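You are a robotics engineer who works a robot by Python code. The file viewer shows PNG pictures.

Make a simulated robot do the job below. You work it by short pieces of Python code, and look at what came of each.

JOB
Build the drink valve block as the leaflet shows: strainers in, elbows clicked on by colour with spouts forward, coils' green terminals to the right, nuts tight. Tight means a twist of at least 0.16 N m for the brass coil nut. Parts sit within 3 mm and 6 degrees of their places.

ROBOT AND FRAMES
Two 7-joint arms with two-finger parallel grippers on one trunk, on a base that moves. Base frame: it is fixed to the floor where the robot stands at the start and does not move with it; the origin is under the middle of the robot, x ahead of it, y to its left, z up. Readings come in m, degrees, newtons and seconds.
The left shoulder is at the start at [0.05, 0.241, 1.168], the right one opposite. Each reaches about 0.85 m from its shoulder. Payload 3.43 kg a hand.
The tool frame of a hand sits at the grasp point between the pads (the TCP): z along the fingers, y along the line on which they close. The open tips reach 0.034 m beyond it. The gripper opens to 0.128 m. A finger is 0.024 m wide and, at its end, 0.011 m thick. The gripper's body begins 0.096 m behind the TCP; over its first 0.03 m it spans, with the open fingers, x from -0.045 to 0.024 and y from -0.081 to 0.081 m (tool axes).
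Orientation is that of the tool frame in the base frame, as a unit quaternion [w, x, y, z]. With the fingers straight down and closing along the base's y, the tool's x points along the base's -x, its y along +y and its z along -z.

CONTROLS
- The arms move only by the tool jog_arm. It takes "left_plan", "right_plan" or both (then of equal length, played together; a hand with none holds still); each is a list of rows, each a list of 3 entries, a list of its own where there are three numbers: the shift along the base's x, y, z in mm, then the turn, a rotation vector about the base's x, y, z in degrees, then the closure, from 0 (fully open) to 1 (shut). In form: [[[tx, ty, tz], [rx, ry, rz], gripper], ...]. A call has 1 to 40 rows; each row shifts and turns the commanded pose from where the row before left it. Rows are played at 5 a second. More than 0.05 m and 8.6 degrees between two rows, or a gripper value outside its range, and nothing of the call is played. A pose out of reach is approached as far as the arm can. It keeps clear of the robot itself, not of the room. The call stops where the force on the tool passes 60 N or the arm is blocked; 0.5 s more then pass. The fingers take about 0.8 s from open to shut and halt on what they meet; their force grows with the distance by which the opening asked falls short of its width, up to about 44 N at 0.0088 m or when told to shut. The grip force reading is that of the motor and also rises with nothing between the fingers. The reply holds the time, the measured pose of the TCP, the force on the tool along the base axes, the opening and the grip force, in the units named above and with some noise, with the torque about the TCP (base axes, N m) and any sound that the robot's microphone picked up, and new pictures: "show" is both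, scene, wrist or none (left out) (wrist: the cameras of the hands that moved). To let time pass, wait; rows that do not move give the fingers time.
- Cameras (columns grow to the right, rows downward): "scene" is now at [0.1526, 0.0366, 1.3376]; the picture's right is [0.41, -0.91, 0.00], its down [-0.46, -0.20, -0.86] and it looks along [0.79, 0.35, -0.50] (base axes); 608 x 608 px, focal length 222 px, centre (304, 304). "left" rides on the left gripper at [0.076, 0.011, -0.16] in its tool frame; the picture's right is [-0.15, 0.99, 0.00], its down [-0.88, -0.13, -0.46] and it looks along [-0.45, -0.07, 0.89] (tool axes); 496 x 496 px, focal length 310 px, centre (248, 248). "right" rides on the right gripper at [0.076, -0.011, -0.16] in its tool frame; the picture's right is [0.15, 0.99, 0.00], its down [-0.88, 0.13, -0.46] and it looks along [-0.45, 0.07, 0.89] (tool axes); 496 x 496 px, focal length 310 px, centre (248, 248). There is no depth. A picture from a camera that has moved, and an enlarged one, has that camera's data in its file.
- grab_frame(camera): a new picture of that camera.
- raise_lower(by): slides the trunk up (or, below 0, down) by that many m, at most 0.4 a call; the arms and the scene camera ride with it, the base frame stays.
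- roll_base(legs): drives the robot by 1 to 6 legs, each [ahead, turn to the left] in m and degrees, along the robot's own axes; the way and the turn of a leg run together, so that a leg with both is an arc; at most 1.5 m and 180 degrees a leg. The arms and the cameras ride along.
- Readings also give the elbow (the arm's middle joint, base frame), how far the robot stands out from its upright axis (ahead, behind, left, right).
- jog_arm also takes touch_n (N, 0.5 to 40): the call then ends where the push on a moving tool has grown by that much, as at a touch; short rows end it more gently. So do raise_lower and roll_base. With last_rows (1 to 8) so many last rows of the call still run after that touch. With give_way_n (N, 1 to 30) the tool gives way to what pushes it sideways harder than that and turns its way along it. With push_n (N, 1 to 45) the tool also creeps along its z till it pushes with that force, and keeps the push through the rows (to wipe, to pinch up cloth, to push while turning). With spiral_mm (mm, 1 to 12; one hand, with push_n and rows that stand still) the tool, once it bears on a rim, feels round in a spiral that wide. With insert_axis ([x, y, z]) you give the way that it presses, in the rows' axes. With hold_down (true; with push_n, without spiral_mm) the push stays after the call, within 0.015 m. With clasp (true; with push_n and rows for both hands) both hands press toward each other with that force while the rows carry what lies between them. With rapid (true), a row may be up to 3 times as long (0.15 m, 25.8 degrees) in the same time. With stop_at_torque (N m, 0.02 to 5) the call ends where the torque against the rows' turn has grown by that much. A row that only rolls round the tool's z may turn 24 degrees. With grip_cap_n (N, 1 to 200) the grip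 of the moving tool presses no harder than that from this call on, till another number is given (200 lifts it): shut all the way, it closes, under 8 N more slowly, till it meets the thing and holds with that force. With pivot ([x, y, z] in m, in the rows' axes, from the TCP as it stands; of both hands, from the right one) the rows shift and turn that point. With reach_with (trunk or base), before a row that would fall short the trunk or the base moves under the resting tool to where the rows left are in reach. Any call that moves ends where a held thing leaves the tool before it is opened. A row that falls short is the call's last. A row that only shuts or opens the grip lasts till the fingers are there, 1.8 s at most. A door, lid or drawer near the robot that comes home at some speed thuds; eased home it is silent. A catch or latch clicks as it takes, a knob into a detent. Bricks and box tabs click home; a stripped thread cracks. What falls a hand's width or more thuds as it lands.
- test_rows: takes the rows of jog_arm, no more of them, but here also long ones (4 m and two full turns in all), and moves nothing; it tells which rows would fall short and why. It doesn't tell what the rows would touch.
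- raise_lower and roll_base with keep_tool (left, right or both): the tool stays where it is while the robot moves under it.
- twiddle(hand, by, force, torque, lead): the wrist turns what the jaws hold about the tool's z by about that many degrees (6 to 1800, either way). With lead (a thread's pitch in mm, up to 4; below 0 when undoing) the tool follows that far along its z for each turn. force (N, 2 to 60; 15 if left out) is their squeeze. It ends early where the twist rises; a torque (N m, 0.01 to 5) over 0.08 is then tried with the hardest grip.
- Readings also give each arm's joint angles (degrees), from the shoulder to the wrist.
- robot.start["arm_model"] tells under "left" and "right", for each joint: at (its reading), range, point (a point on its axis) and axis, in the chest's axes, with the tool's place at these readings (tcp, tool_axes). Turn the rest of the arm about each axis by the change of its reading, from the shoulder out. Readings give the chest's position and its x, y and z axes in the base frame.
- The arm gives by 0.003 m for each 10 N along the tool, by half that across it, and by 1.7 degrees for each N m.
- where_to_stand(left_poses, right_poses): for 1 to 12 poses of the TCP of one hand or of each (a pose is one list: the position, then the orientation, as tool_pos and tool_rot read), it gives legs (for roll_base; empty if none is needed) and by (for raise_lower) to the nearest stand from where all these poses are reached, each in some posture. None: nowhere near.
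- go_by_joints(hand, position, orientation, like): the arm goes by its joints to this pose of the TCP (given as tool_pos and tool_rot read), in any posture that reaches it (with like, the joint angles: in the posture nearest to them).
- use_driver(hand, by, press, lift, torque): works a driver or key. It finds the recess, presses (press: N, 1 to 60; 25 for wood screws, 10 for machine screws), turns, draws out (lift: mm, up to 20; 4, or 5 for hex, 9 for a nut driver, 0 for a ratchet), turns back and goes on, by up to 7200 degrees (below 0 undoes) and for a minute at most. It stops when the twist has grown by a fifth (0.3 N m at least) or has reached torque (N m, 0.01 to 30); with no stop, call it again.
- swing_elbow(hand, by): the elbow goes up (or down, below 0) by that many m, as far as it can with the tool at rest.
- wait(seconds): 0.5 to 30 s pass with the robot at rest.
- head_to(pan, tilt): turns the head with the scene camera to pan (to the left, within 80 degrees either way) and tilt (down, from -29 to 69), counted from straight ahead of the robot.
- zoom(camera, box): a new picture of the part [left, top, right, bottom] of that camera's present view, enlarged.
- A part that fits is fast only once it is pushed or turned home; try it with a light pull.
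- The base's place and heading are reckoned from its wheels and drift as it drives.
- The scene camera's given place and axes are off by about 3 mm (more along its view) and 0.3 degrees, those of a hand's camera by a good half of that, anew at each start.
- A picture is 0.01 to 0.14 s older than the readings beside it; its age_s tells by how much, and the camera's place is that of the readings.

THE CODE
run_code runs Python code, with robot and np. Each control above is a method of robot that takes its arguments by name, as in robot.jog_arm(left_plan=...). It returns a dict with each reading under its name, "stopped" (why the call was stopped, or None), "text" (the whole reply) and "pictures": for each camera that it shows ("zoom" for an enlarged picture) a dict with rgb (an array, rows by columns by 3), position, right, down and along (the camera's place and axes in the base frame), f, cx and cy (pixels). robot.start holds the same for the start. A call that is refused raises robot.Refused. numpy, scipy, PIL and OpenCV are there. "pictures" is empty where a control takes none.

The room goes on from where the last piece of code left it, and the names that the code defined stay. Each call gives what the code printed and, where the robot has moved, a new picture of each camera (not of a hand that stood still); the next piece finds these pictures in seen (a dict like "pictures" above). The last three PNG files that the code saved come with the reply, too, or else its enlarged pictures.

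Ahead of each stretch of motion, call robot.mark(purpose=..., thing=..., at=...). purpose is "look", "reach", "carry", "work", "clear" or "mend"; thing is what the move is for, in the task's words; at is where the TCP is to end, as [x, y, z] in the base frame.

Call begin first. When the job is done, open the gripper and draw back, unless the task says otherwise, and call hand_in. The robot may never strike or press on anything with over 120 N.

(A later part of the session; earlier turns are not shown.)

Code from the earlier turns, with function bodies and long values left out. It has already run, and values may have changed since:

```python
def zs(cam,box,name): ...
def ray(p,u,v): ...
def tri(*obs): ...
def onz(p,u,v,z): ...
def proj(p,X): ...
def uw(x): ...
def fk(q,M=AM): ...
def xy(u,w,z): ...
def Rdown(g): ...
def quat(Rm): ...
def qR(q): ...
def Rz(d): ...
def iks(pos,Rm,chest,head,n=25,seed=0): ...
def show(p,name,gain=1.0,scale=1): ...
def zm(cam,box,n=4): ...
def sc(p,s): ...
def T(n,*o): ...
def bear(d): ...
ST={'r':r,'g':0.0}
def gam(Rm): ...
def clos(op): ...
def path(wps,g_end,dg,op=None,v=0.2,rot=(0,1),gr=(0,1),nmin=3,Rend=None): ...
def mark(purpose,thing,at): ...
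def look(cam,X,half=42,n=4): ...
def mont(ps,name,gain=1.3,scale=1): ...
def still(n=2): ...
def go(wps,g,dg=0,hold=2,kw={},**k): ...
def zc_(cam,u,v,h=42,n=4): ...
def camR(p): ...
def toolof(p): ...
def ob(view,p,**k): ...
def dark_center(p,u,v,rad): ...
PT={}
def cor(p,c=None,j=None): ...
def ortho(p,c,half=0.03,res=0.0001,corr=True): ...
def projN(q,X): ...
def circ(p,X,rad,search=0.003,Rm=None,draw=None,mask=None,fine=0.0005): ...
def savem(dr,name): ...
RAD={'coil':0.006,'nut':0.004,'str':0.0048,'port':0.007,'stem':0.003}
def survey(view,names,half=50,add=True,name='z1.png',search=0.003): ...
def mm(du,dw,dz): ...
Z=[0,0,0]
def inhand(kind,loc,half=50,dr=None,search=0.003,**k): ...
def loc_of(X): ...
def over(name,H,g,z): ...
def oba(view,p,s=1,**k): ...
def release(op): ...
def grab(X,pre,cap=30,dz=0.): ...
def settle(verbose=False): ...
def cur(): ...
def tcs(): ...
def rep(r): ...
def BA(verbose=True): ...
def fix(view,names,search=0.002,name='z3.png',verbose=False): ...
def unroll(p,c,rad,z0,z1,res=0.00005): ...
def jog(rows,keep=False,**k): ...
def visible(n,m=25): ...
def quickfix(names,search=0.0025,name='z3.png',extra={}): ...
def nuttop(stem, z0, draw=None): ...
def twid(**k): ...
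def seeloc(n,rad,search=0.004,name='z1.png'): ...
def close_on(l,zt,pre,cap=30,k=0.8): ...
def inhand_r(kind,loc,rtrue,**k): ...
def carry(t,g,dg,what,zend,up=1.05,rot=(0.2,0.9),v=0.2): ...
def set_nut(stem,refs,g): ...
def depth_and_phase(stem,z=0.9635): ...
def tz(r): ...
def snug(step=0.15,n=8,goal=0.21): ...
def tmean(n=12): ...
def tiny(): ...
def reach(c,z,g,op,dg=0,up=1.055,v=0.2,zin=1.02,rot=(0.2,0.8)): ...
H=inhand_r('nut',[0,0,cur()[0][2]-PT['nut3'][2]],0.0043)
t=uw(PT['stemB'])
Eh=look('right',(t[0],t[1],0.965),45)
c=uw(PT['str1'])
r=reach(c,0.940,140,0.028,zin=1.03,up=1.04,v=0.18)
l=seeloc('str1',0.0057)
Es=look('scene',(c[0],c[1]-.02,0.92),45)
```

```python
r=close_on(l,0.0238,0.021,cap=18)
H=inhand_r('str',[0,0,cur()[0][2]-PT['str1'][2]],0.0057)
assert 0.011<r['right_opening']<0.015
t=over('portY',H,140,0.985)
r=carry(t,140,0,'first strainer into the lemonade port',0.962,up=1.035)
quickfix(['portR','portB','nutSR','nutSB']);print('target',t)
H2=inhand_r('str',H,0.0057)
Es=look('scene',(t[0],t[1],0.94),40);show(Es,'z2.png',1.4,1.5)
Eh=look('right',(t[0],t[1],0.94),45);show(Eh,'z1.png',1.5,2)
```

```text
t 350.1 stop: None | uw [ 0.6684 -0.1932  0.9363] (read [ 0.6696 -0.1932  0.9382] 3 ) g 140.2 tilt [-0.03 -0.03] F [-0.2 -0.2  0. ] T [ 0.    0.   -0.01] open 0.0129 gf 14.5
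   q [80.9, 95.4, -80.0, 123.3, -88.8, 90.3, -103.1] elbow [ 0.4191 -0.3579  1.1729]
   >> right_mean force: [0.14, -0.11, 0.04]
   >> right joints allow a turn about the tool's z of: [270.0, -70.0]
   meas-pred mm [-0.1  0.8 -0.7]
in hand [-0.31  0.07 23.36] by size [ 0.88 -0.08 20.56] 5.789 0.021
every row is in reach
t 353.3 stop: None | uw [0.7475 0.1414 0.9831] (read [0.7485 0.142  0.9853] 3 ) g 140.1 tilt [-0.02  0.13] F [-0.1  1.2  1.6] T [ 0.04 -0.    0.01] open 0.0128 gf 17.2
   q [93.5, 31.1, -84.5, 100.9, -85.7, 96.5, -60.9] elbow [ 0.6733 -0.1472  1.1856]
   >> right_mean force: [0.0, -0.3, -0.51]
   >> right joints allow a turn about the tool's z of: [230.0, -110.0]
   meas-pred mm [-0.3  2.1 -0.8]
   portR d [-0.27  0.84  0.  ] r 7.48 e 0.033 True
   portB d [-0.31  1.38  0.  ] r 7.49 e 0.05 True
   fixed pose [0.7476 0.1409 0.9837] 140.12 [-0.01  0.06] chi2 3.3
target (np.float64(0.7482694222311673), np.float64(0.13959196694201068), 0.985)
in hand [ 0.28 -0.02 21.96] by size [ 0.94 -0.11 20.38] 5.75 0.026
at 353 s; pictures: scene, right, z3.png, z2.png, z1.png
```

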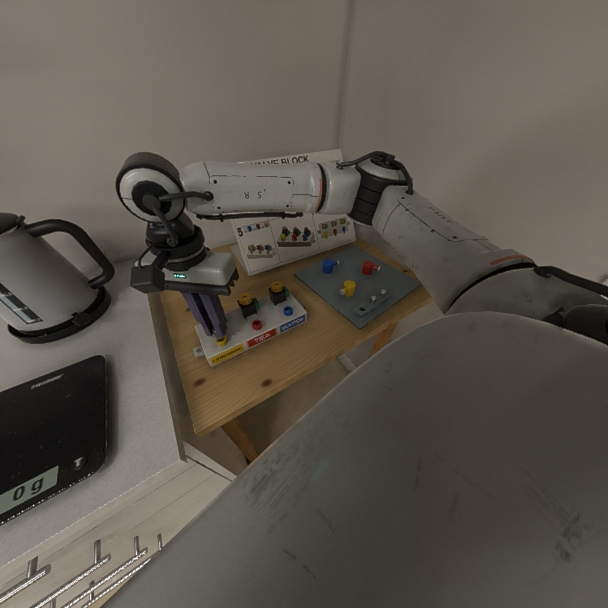

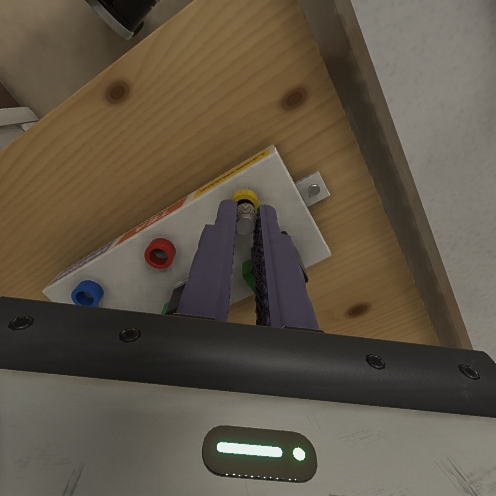

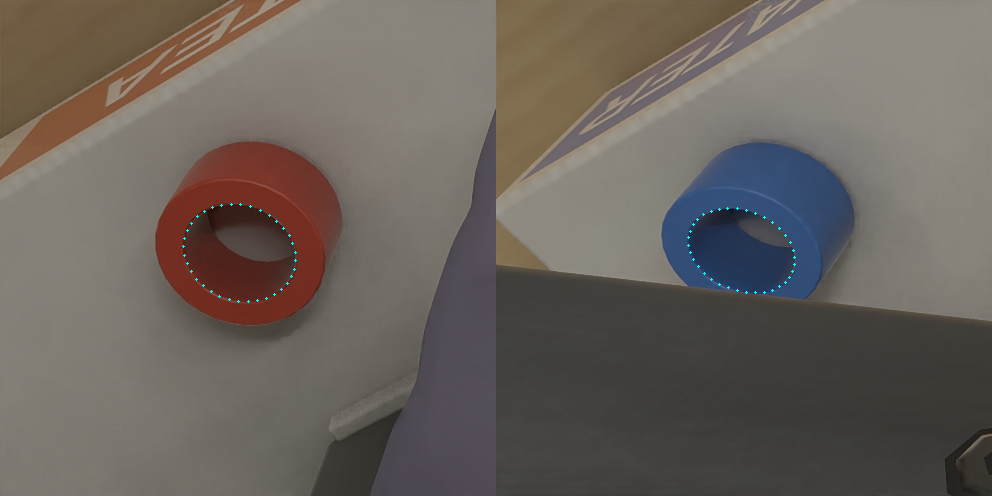

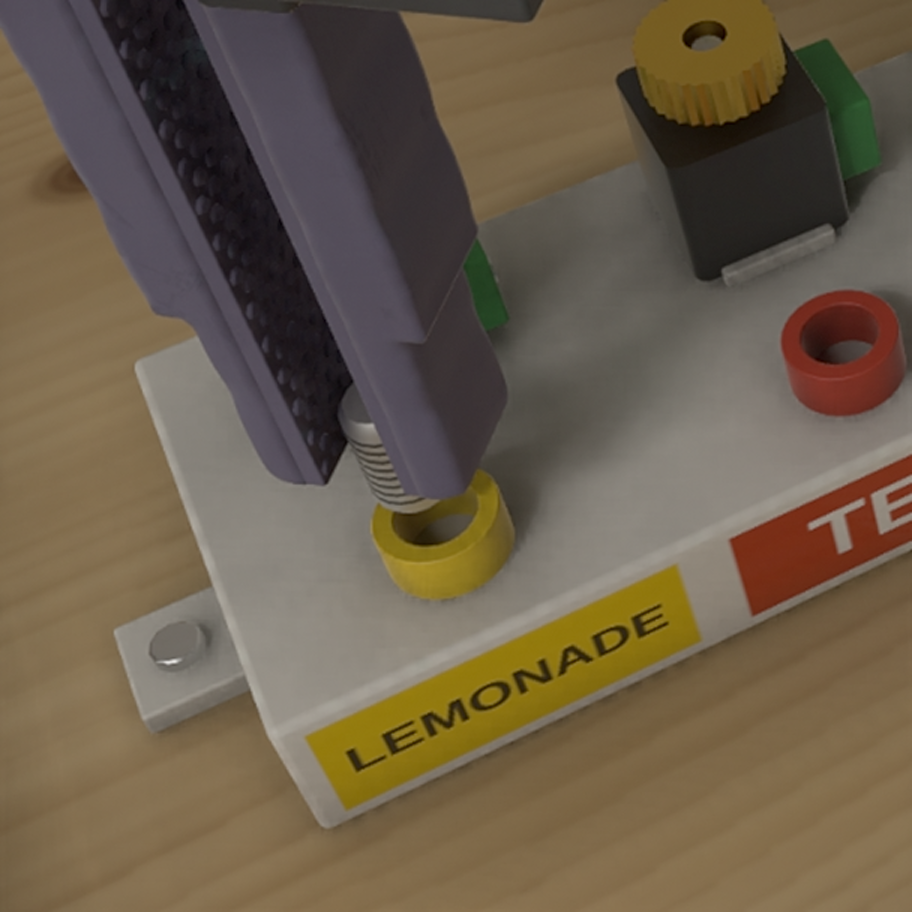

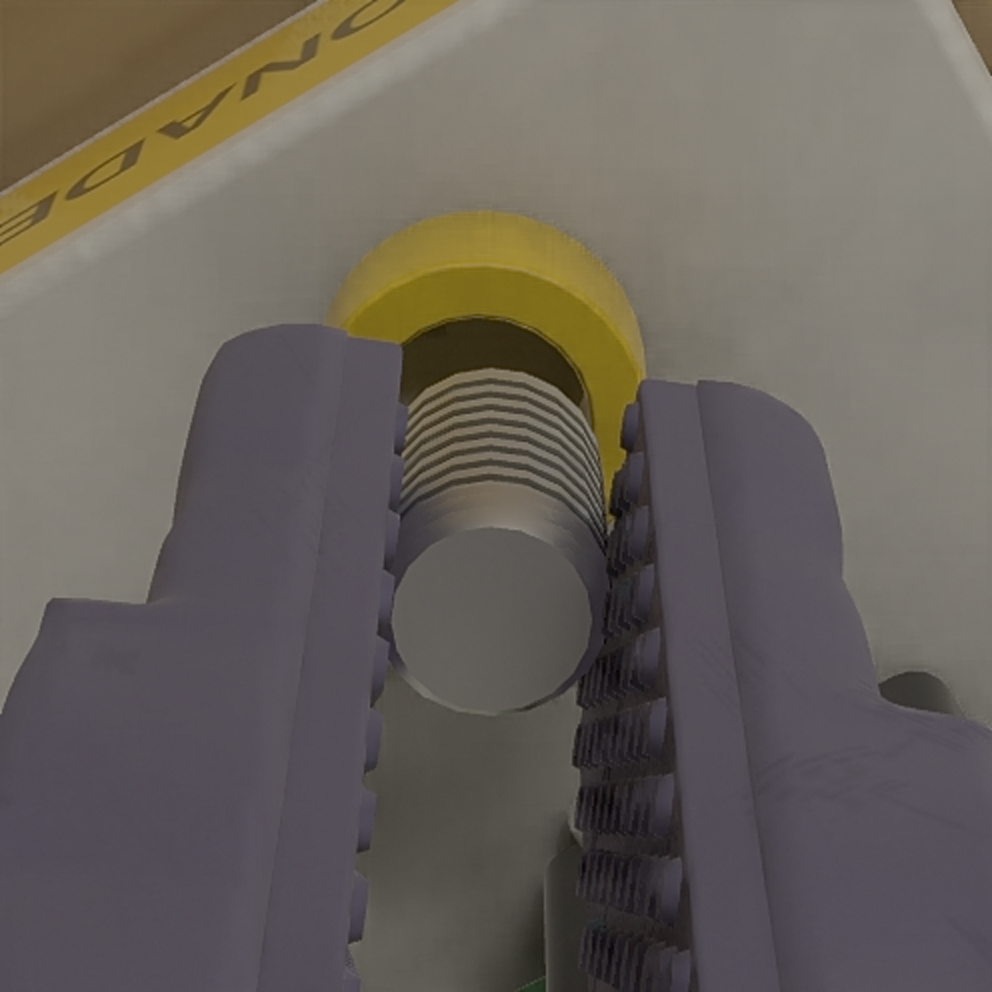

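```python
RAD['str']=0.0058
H=np.array([-0.0002,0.00005,0.0231])
def put_str(port,g,refs):
    t=over(port,H,g,0.9383+H[2]-0.0025);z0=uw(cur()[0])[2]
    r=go([(t[0],t[1],z0-.003),(t[0],t[1],z0-.006),t],g,v=0.013,hold=0,rot=(0,0.3),kw=dict(touch_n=4))
    quickfix(refs,name=None);H2=inhand_r('str',H,0.0058);print('top',cur()[0][2]-H2[2],'err',uw(cur()[0])[:2]-np.array(t[:2]))
    Es=look('scene',(t[0],t[1],0.94),40);show(Es,'z2.png',1.4,1.5)
    Eh=look('right',(t[0],t[1],0.935),45);show(Eh,'z1.png',1.5,1.5)
    return r
r=put_str('portY',140,['portR'])
```

```text
t 356.1 stop: stopped in row 12 (right hand): the force on the tool changed by as much as was asked; the commanded pose now lies on the row's line, as far along as the tool got | uw [0.7481 0.1384 0.9636] (read [0.748  0.14   0.9635] 3 ) g 140.0 tilt [-0.    0.09] F [-0.7  1.7  0.5] T [0.02 0.03 0.02] open 0.0128 gf 17.6
   q [91.4, 31.6, -85.6, 101.6, -87.8, 94.6, -61.1] elbow [ 0.6735 -0.1512  1.1717]
   >> right joints allow a turn about the tool's z of: [230.0, -110.0]
   >> stopped in row 12 (right hand): the force on the tool changed by as much as was asked; the commanded pose now lies on the row's line, as far along as the tool got
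   portR d [ 0.05 -1.11  0.  ] r 7.54 e 0.036 True
   fixed pose [0.7481 0.1392 0.9633] 140.03 [-0.    0.15] chi2 2.6
in hand [-0.34  0.04 23.1 ] by size [ 0.43 -0.06 21.29] 5.858 0.058
top 0.9410574661764184 err [ 0.0003 -0.0007]
at 356 s; pictures: scene, right, z2.png, z1.png
```

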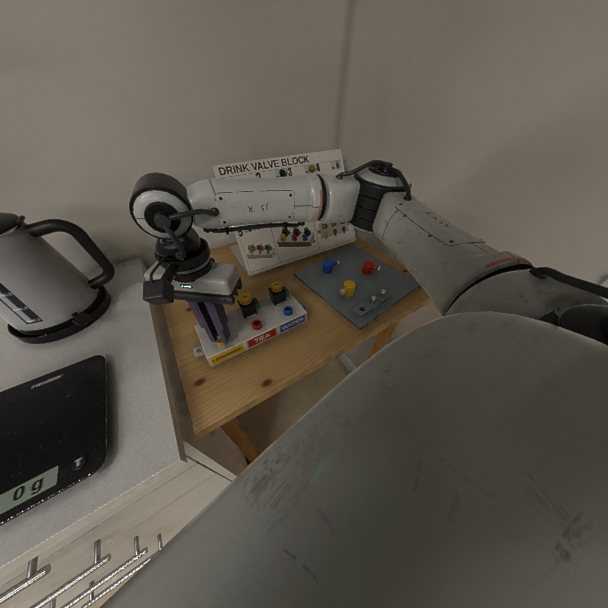

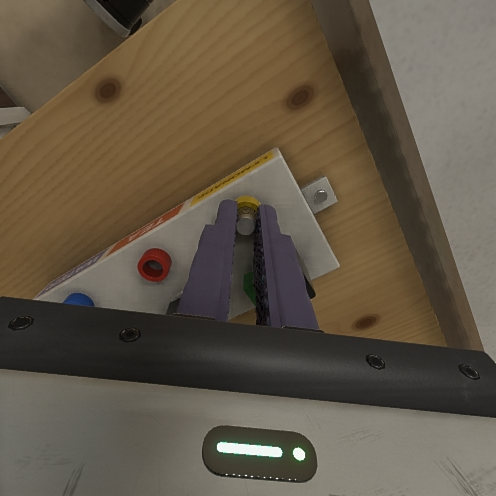

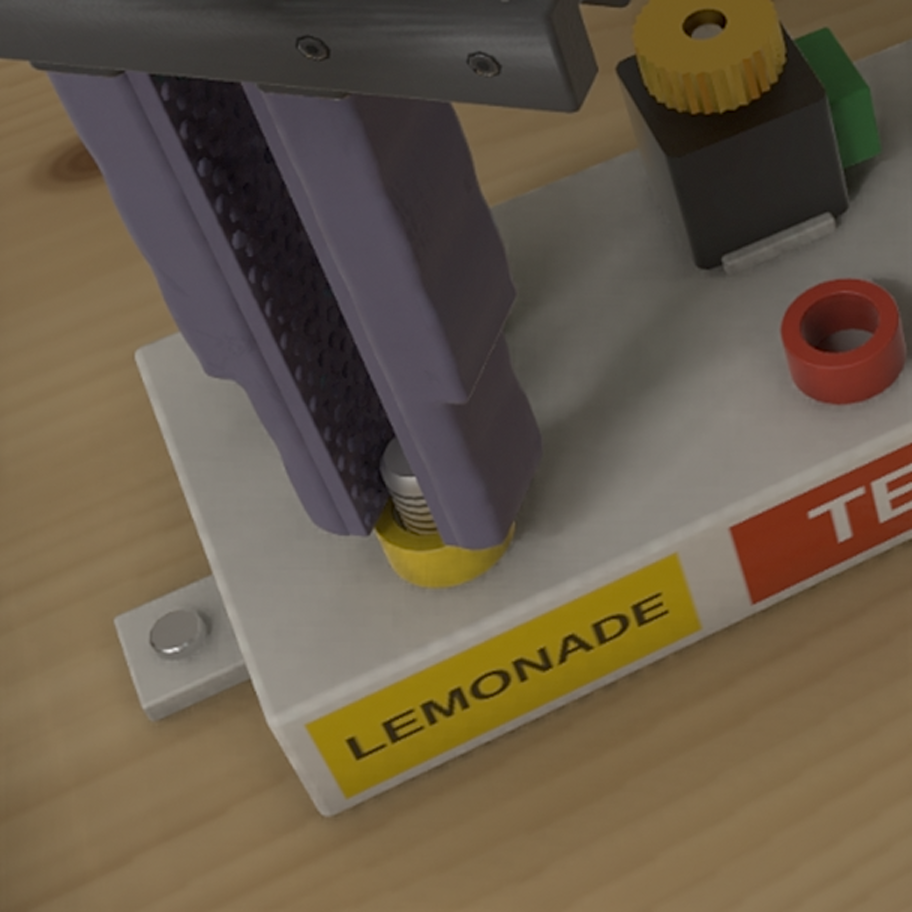

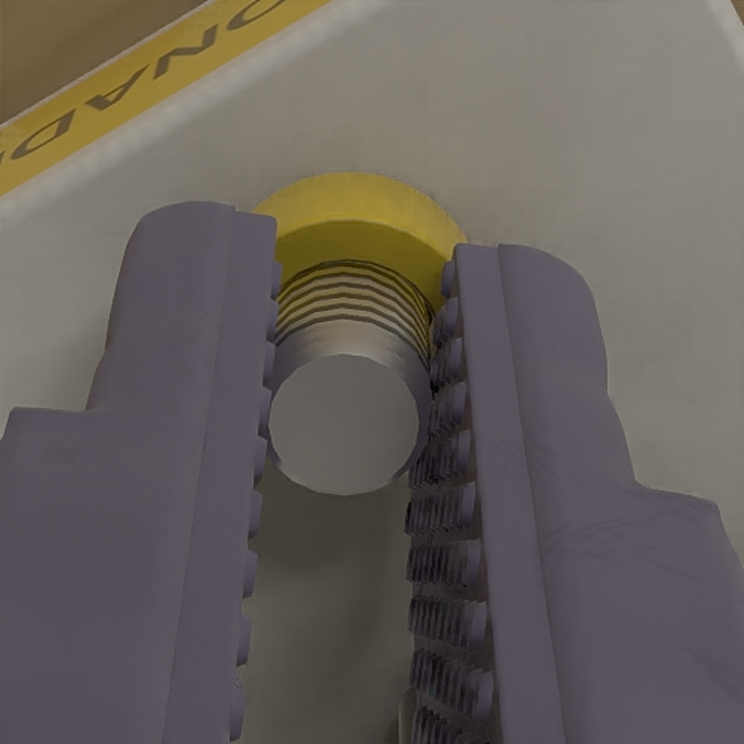

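```python
def fetch_str(n,prev,word,port,pname,g=140,g2=140):
    global H
    p0=uw(cur()[0])
    mark('clear',prev+' strainer',(p0[0],p0[1],1.02))
    jog(release(0.027))
    c=uw(PT[n])
    mark('reach',word+' strainer',(c[0],c[1],0.9375))
    r=reach(c,0.940,g,0.027,zin=1.02,up=1.03)
    l=seeloc(n,0.0058)
    assert np.linalg.norm(l[:2])<0.004
    r=close_on(l,0.0235,0.021,cap=18)
    H=inhand_r('str',[0,0,cur()[0][2]-PT[n][2]],0.00579)
    assert 0.011<r['right_opening']<0.015
    t=over(port,H,g2,0.985)
    r=carry(t,g2,0,word+' strainer into the '+pname+' port',0.9635,up=1.03)
    return t
t=fetch_str('str2','first','second','portR','tea')
quickfix(['portB','nutSY']);print('target',t)
H2=inhand_r('str',H,0.00579)
Es=look('scene',(t[0],t[1]+.03,0.94),40);show(Es,'z2.png',1.4,1.5)
Eh=look('right',(t[0],t[1],0.94),45);show(Eh,'z1.png',1.5,1.5)
```

```text
t 356.9 stop: None | uw [0.7485 0.1389 0.9637] (read [0.7496 0.1384 0.9645] 3 ) g 140.0 tilt [-0.07  0.09] F [-0.9 -0.5  0. ] T [ 0.01  0.01 -0.01] open 0.0266 gf 0.0
   q [91.4, 31.7, -85.6, 101.4, -87.8, 94.6, -61.3] elbow [ 0.6721 -0.1489  1.1734]
   >> right_mean force: [-0.83, 0.44, 0.38]
   >> right joints allow a turn about the tool's z of: [230.0, -110.0]
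   meas-pred mm [ 0.9 -0.6  0.8]
every row is in reach
t 360.4 stop: None | uw [ 0.6722 -0.2337  0.9385] (read [ 0.6716 -0.2326  0.9391] 3 ) g 140.0 tilt [-0.06  0.14] F [-0.2  0.  -0.6] T [-0.03 -0.    0.01] open 0.0266 gf 0.1
   q [87.0, 98.8, -85.4, 118.2, -88.7, 91.1, -111.6] elbow [ 0.3991 -0.3594  1.17  ]
   >> right_mean force: [0.01, 0.34, 0.44]
   >> right joints allow a turn about the tool's z of: [280.0, -60.0]
   meas-pred mm [-0.7  0.7 -1.2]
local [-0.57 -0.07 25.18] r 5.77 e 0.021 world d [-0.3 -0.   0. ]
t 362.5 stop: None | uw [ 0.6717 -0.2334  0.9365] (read [ 0.6724 -0.2343  0.9382] 3 ) g 140.0 tilt [-0.    0.07] F [-0.5 -0.4 -0.9] T [ 0.02 -0.   -0.01] open 0.0128 gf 14.2
   q [86.9, 98.7, -85.6, 118.3, -88.8, 90.9, -111.6] elbow [ 0.3991 -0.3594  1.17  ]
   >> right_mean force: [0.41, -0.01, 0.08]
   >> right joints allow a turn about the tool's z of: [280.0, -60.0]
   meas-pred mm [-0.4 -0.1 -0.2]
in hand [-0.53  0.04 23.36] by size [-0.59  0.05 23.51] 5.785 0.023
every row is in reach
t 365.5 stop: None | uw [0.7441 0.0594 0.9847] (read [0.7448 0.0597 0.9871] 3 ) g 139.9 tilt [ 0.2  -0.05] F [ 0.9  0.9 -1.1] T [0.   0.02 0.02] open 0.0128 gf 14.2
   q [92.1, 45.6, -82.1, 109.3, -85.7, 98.3, -66.8] elbow [ 0.6358 -0.2201  1.1795]
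   >> right_mean force: [0.34, 0.38, -0.24]
   >> right joints allow a turn about the tool's z of: [240.0, -100.0]
   meas-pred mm [-1.8 -0.5  0.9]
   portB d [-0.8   1.01  0.  ] r 7.51 e 0.048 True
   nutSY d [-0.91  0.01  0.  ] r 4.28 e 0.025 True
   fixed pose [0.7444 0.0591 0.9856] 139.91 [ 0.24 -0.11] chi2 5.5
target (np.float64(0.7463094235322427), np.float64(0.060022835989844356), 0.985)
in hand [-0.59  0.03 23.43] by size [-0.5   0.02 23.22] 5.797 0.028
at 366 s; pictures: scene, right, z3.png, z2.png, z1.png
```

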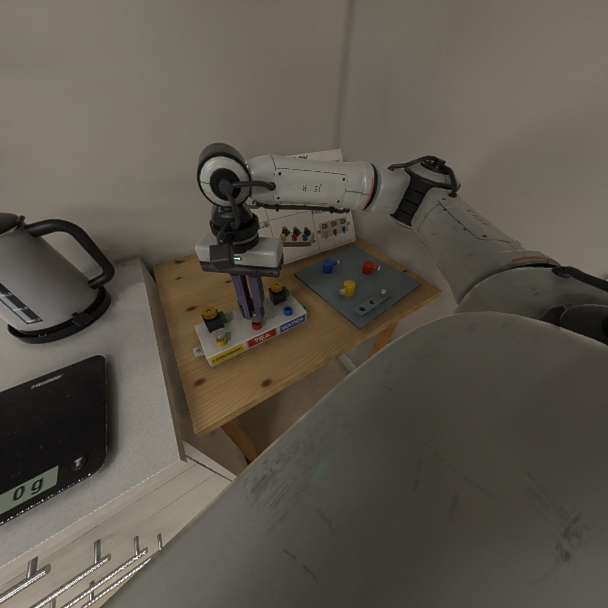

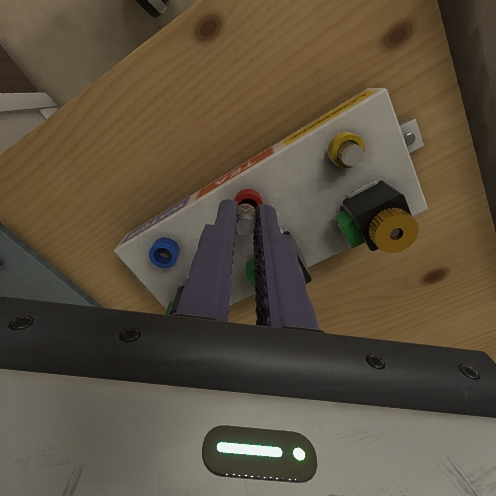

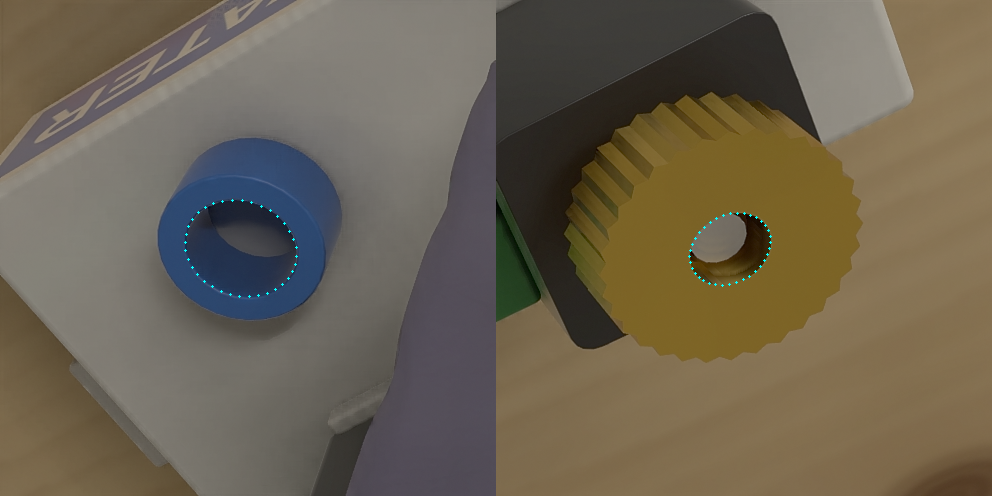

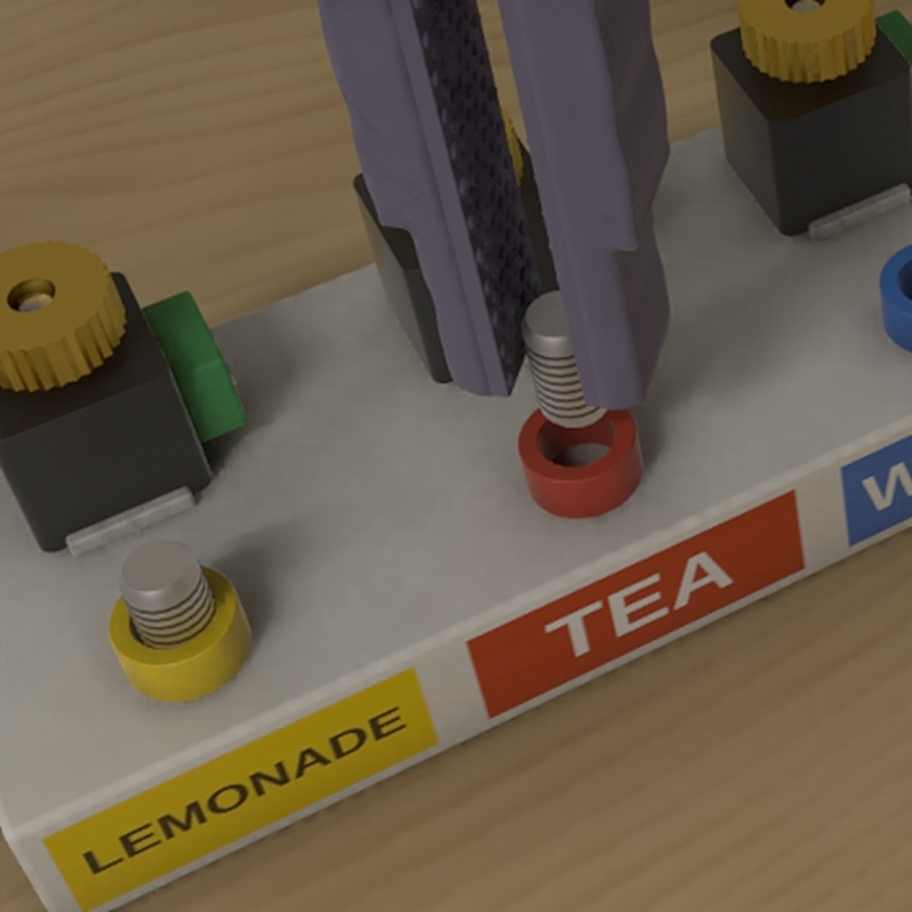

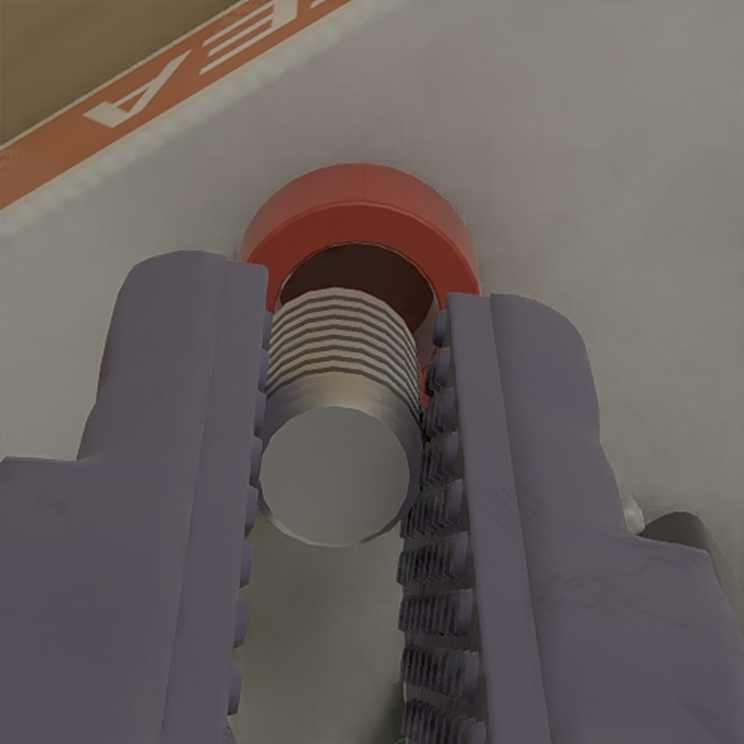

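```python
r=put_str('portR',140,['portB','nutSY'])
top=cur()[0][2]-H[2]
if top<0.942:
    t=fetch_str('str3','second','third','portB','water')
    quickfix(['nutSR','nutSY']);print('target',t)
    H2=inhand_r('str',H,0.00579)
    Es=look('scene',(t[0],t[1]+.06,0.94),45);show(Es,'z2.png',1.4,1.5)
    Eh=look('right',(t[0],t[1],0.94),45);show(Eh,'z1.png',1.5,1.5)
```

```text
t 367.5 stop: stopped in row 7 (right hand): the force on the tool changed by as much as was asked; the commanded pose now lies on the row's line, as far along as the tool got | uw [0.7484 0.0611 0.9747] (read [0.7493 0.0615 0.9758] 3 ) g 139.8 tilt [-0.22  0.07] F [ 0.5 -0.6 -0.1] T [-0.01 -0.02  0.  ] open 0.0128 gf 14.8
   q [90.9, 45.1, -82.6, 108.1, -86.7, 97.4, -67.6] elbow [ 0.6399 -0.2189  1.1711]
   >> right joints allow a turn about the tool's z of: [240.0, -100.0]
   >> stopped in row 7 (right hand): the force on the tool changed by as much as was asked; the commanded pose now lies on the row's line, as far along as the tool got
   portB d [-0.75  0.83  0.  ] r 7.51 e 0.048 True
   nutSY d [-0.73  0.22  0.  ] r 4.29 e 0.025 True
   fixed pose [0.7489 0.0608 0.9752] 139.83 [-0.19  0.02] chi2 2.9
in hand [-0.58  0.03 23.43] by size [-0.67  0.04 23.64] 5.793 0.027
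top 0.9517052935577828 err [0.0026 0.0008]
at 368 s; pictures: scene, right, z2.png, z1.png
```

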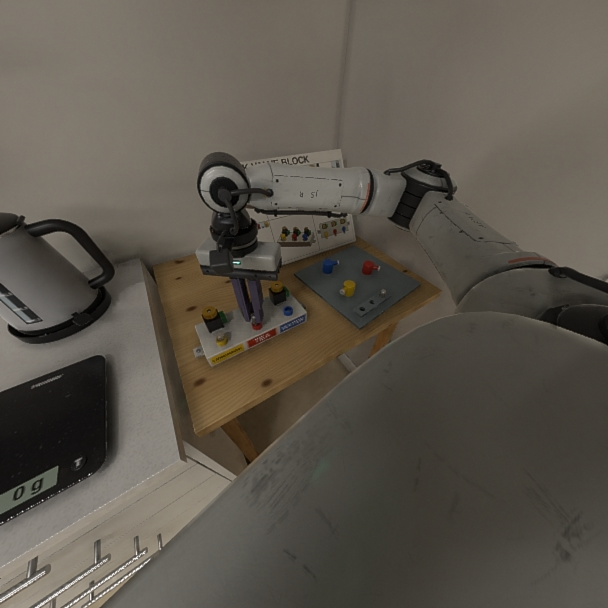

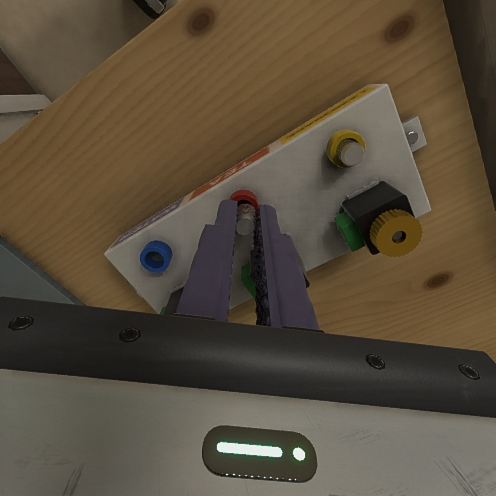

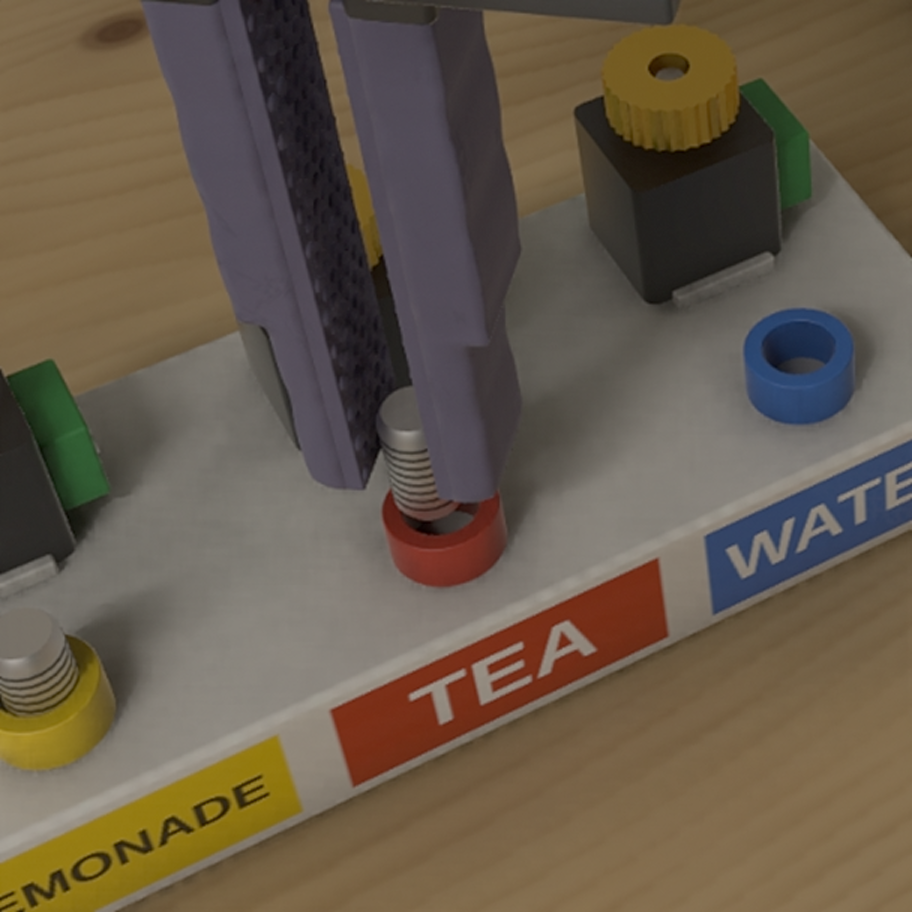

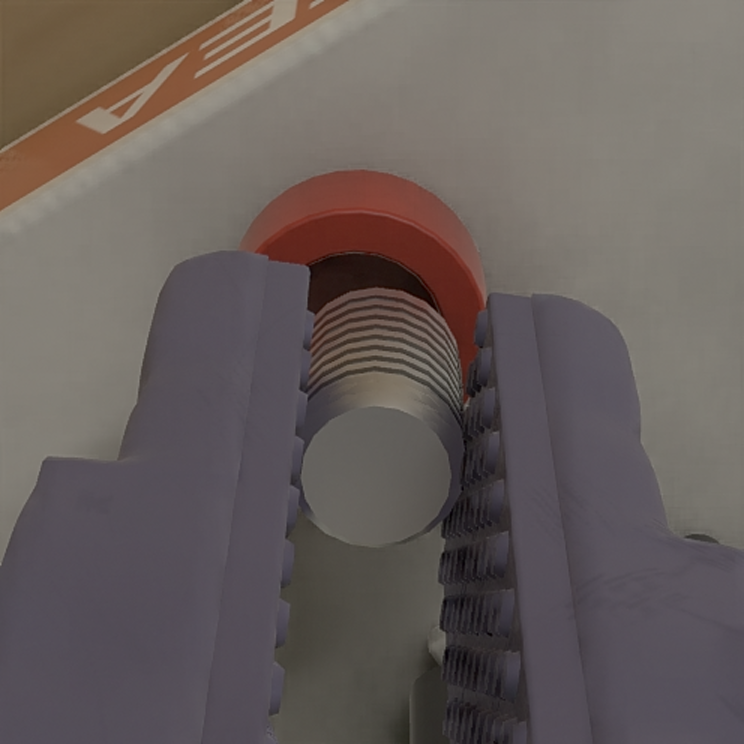

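```python
t=over('portR',H,140,0.9635)
mark('mend','second strainer into the tea port',t)
r=jog([[mm(-1.0,-0.4,0.6),Z,1.0],[mm(-1.1,-0.4,0),Z,1.0],[Z,Z,1.0]])
quickfix(['portB','nutSY'],name=None);err=uw(cur()[0])[:2]-np.array(t[:2]);print(err)
if np.linalg.norm(err)<0.0013:
    mark('carry','second strainer into the tea port',t)
    e_=-err*1000*0.6
    r=jog([[mm(e_[0],e_[1],-1),Z,1.0]]+[[mm(0,0,-2),Z,1.0]]*7,touch_n=5)
    quickfix(['portB','nutSY'],name=None);H2=inhand_r('str',H,0.0058);print('top',cur()[0][2]-H2[2],'err',uw(cur()[0])[:2]-np.array(t[:2]))
Es=look('scene',(t[0],t[1]+.02,0.94),40);show(Es,'z2.png',1.4,1.5)
```

```text
t 368.2 stop: None | uw [0.7451 0.0599 0.9773] (read [0.7461 0.0613 0.9764] 3 ) g 139.9 tilt [-0.17  0.03] F [ 0.2 -0.  -0.7] T [0.02 0.01 0.01] open 0.0128 gf 14.5
   q [91.0, 45.5, -82.5, 108.8, -86.5, 97.5, -67.4] elbow [ 0.6376 -0.2172  1.173 ]
   >> right joints allow a turn about the tool's z of: [240.0, -100.0]
   meas-pred mm [-1.2  0.6  1. ]
   portB d [-1.2 -0.2  0. ] r 7.57 e 0.046 True
   nutSY d [-0.83  0.5   0.  ] r 4.33 e 0.026 True
   fixed pose [0.7464 0.0596 0.9766] 139.94 [-0.11  0.04] chi2 9.7
[ 0.0001 -0.0004]
t 370.1 stop: None | uw [0.7461 0.0598 0.9648] (read [0.7462 0.0607 0.9643] 3 ) g 139.8 tilt [-0.12  0.07] F [-1.  -0.7  4.5] T [0.01 0.02 0.05] open 0.0128 gf 14.5
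   q [89.5, 45.6, -83.2, 109.1, -88.0, 96.2, -67.3] elbow [ 0.6395 -0.2174  1.1672]
   >> right joints allow a turn about the tool's z of: [240.0, -100.0]
   meas-pred mm [-0.2  0.4  3. ]
   portB d [-0.12 -0.93  0.  ] r 7.6 e 0.047 True
   nutSY d [0.98 0.24 0.  ] r 4.36 e 0.024 True
   fixed pose [0.7464 0.0598 0.9634] 139.86 [-0.14  0.06] chi2 12.2
in hand [-0.71  0.02 23.43] by size [ 0.19 -0.1  21.32] 5.868 0.058
top 0.9410074393940063 err [ 0.0001 -0.0002]
at 370 s; pictures: scene, right, z2.png
```

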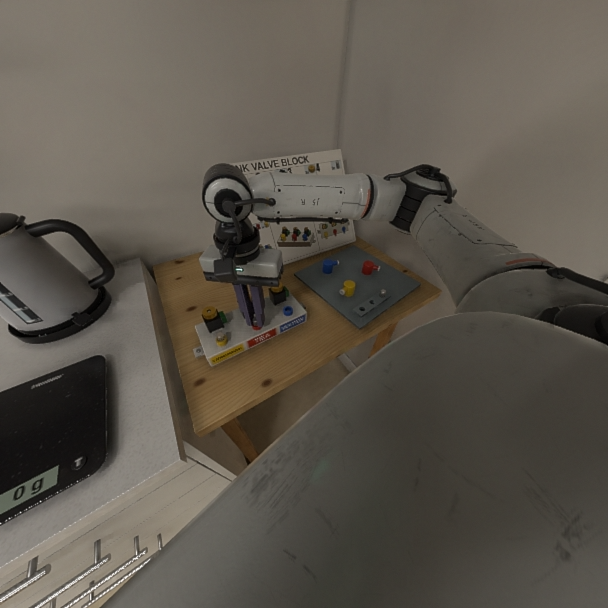

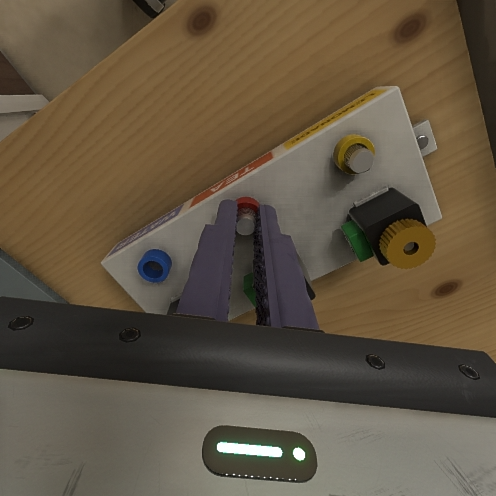

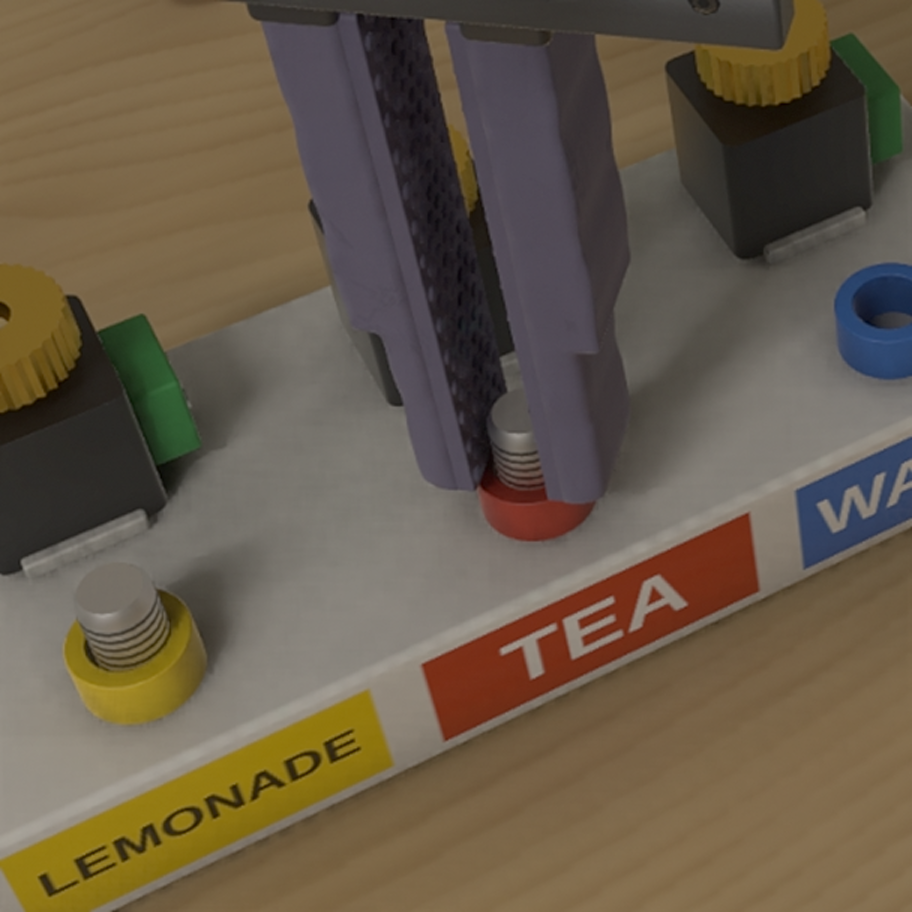

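```python
ST['pose']=(cur()[0]-np.array([0,0,0.0015]),cur()[1])
t=fetch_str('str3','second','third','portB','water')
quickfix(['nutSR','nutSY']);print('target',t)
H2=inhand_r('str',H,0.00579)
Eh=look('right',(t[0],t[1],0.94),45);show(Eh,'z1.png',1.5,1.5)
```

```text
t 371.1 stop: None | uw [0.7461 0.0596 0.9648] (read [0.7462 0.0606 0.9643] 3 ) g 139.8 tilt [-0.24  0.06] F [ 0.  -0.5 -0.5] T [-0.    0.01 -0.01] open 0.0265 gf 0.1
   q [89.6, 45.6, -83.2, 109.1, -87.9, 96.2, -67.3] elbow [ 0.6395 -0.2174  1.1672]
   >> right_mean force: [-0.21, 0.07, 0.12]
   >> right joints allow a turn about the tool's z of: [240.0, -100.0]
   meas-pred mm [-0.2  0.3  2.7]
every row is in reach
t 374.4 stop: None | uw [ 0.6764 -0.2721  0.937 ] (read [ 0.6774 -0.2715  0.9392] 3 ) g 139.9 tilt [-0.02 -0.25] F [ 0.2 -0.3  0.2] T [-0.    0.03  0.  ] open 0.0265 gf 0.1
   q [85.9, 100.6, -84.7, 112.6, -89.1, 91.1, -119.0] elbow [ 0.3858 -0.3596  1.1675]
   >> right_mean force: [0.14, -0.13, -0.36]
   >> right joints allow a turn about the tool's z of: [290.0, -50.0]
   meas-pred mm [ 0.4  1.5 -1.9]
local [-1.43 -0.66 24.7 ] r 5.75 e 0.022 world d [-0.   0.1  0. ]
t 376.5 stop: None | uw [ 0.6764 -0.2728  0.9368] (read [ 0.6763 -0.2727  0.9368] 3 ) g 139.9 tilt [-0.06 -0.38] F [-0.8  0.3  0.5] T [ 0.02 -0.03  0.04] open 0.0128 gf 14.6
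   q [85.8, 100.6, -84.8, 112.4, -89.1, 90.8, -119.1] elbow [ 0.3861 -0.3592  1.1684]
   >> right_mean force: [0.05, -0.22, 0.0]
   >> right joints allow a turn about the tool's z of: [290.0, -50.0]
   meas-pred mm [-0.9  0.8 -0.9]
in hand [-0.04  0.1  22.99] by size [ 0.    0.09 22.9 ] 5.793 0.02
every row is in reach
t 379.3 stop: None | uw [ 0.7439 -0.0214  0.9849] (read [ 0.7439 -0.0215  0.9852] 3 ) g 140.3 tilt [-0.04  0.19] F [0.3 0.  0.7] T [ 0.   -0.01  0.  ] open 0.0127 gf 17.3
   q [90.6, 59.2, -80.3, 112.7, -85.7, 99.1, -77.5] elbow [ 0.59   -0.2748  1.1712]
   >> right_mean force: [-0.4, -0.1, -0.26]
   >> right joints allow a turn about the tool's z of: [250.0, -90.0]
   meas-pred mm [-1.5 -1.   0.1]
   nutSR d [-0.23 -0.52  0.  ] r 4.31 e 0.024 True
   fixed pose [ 0.744  -0.0209  0.9851] 140.29 [-0.03  0.21] chi2 0.8
target (np.float64(0.7454275544128549), np.float64(-0.02043195326611094), 0.985)
in hand [-0.04  0.1  22.94] by size [ 0.06  0.08 22.71] 5.797 0.025
at 379 s; pictures: scene, right, z3.png, z1.png
```

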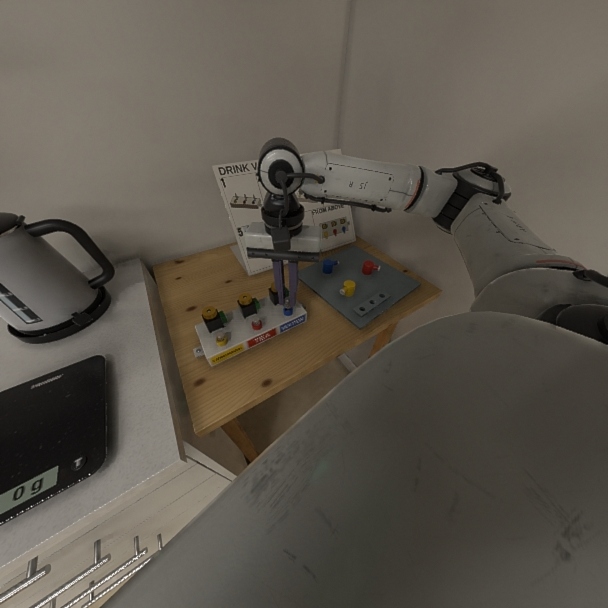

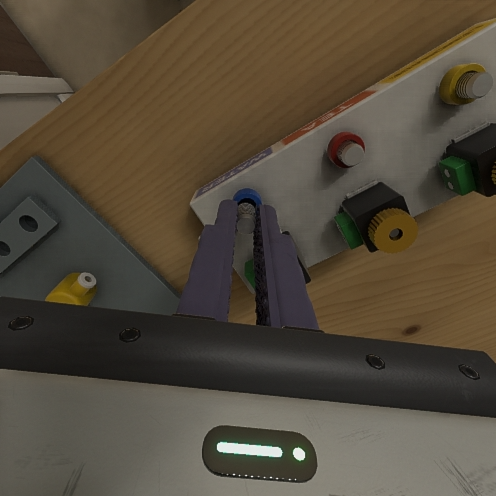

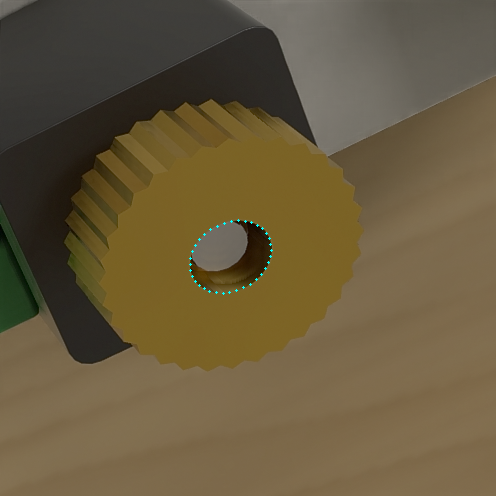

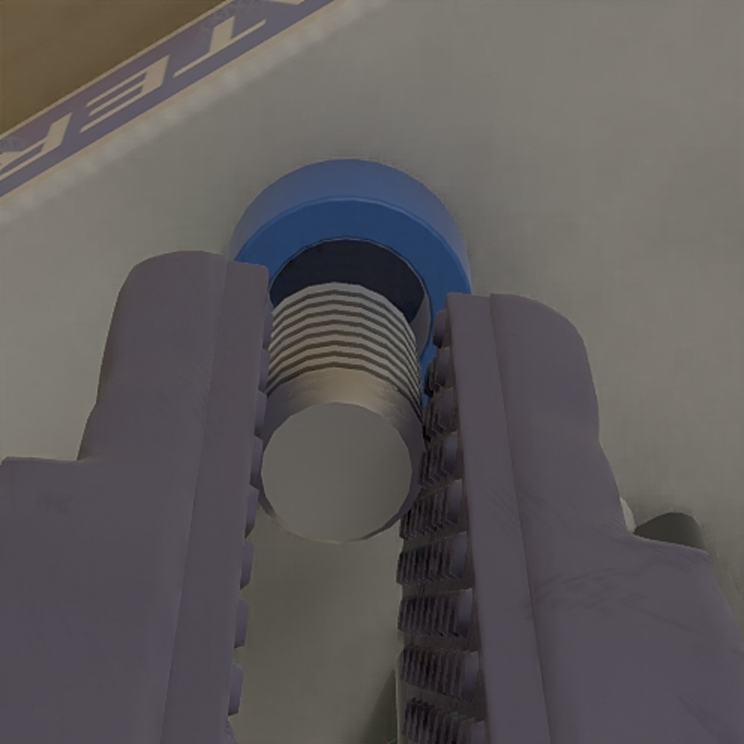

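```python
def toward(t,z,k,g,v=0.025):
    p=uw(cur()[0]);return go([(p[0]+k*(t[0]-p[0]),p[1]+k*(t[1]-p[1]),z)],g,v=v,hold=1,nmin=2)
r=toward(t,0.978,0.35,140)
quickfix(['nutSR'],name=None);err=uw(cur()[0])[:2]-np.array(t[:2]);print(err)
p=look('right',uw(PT['portB']),42);X,rad,px,e=circ(p,PT['portB'],0.0076,search=0.002,mask=lambda a:np.abs(a-140)<55);print('port in tool frame',loc_of(X)*1000,rad,H*1000)
if np.linalg.norm(err)<0.002:
    e_=-err*1000*0.7
    r=jog([[mm(e_[0],e_[1],-1),Z,1.0]]+[[mm(0,0,-2),Z,1.0]]*8,touch_n=5)
    quickfix(['nutSR'],name=None);print('top',cur()[0][2]-H[2],'err',uw(cur()[0])[:2]-np.array(t[:2]))
Es=look('scene',(t[0],t[1]+.06,0.94),45);show(Es,'z2.png',1.4,1.5)
```

```text
t 380.4 stop: None | uw [ 0.745  -0.0221  0.9782] (read [ 0.745  -0.0211  0.9787] 3 ) g 139.7 tilt [-0.01 -0.01] F [ 0.8 -0.3 -0.2] T [0.01 0.01 0.  ] open 0.0127 gf 17.3
   q [89.8, 59.2, -80.6, 112.5, -86.5, 98.5, -77.3] elbow [ 0.591 -0.274  1.169]
   >> right joints allow a turn about the tool's z of: [250.0, -90.0]
   meas-pred mm [ 0.5 -0.9  0.4]
   nutSR d [-0.59 -1.02  0.  ] r 4.31 e 0.028 True
   fixed pose [ 0.7454 -0.0212  0.9785] 139.76 [0.02 0.04] chi2 3.5
[-0.0001 -0.0007]
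port in tool frame [ 0.4927  0.1999 52.977 ] 0.007531086305614009 [-0.0163  0.0976 22.9441]
t 383.1 stop: stopped in row 9 (right hand): the force on the tool changed by as much as was asked; the commanded pose now lies on the row's line, as far along as the tool got | uw [ 0.7463 -0.0208  0.962 ] (read [ 0.7465 -0.0205  0.9638] 3 ) g 139.8 tilt [-0.02  0.1 ] F [-0.1  0.7  0. ] T [ 0.01 -0.01  0.02] open 0.0127 gf 16.8
   q [88.1, 59.3, -81.3, 112.9, -88.1, 96.7, -77.3] elbow [ 0.5916 -0.2747  1.1608]
   >> right joints allow a turn about the tool's z of: [250.0, -90.0]
   >> stopped in row 9 (right hand): the force on the tool changed by as much as was asked; the commanded pose now lies on the row's line, as far along as the tool got
   nutSR d [-0.34 -0.57  0.  ] r 4.29 e 0.022 True
   fixed pose [ 0.7464 -0.0203  0.9622] 139.83 [-0.01  0.12] chi2 1.1
top 0.9392517285889319 err [0.001  0.0001]
at 383 s; pictures: scene, right, z2.png
```

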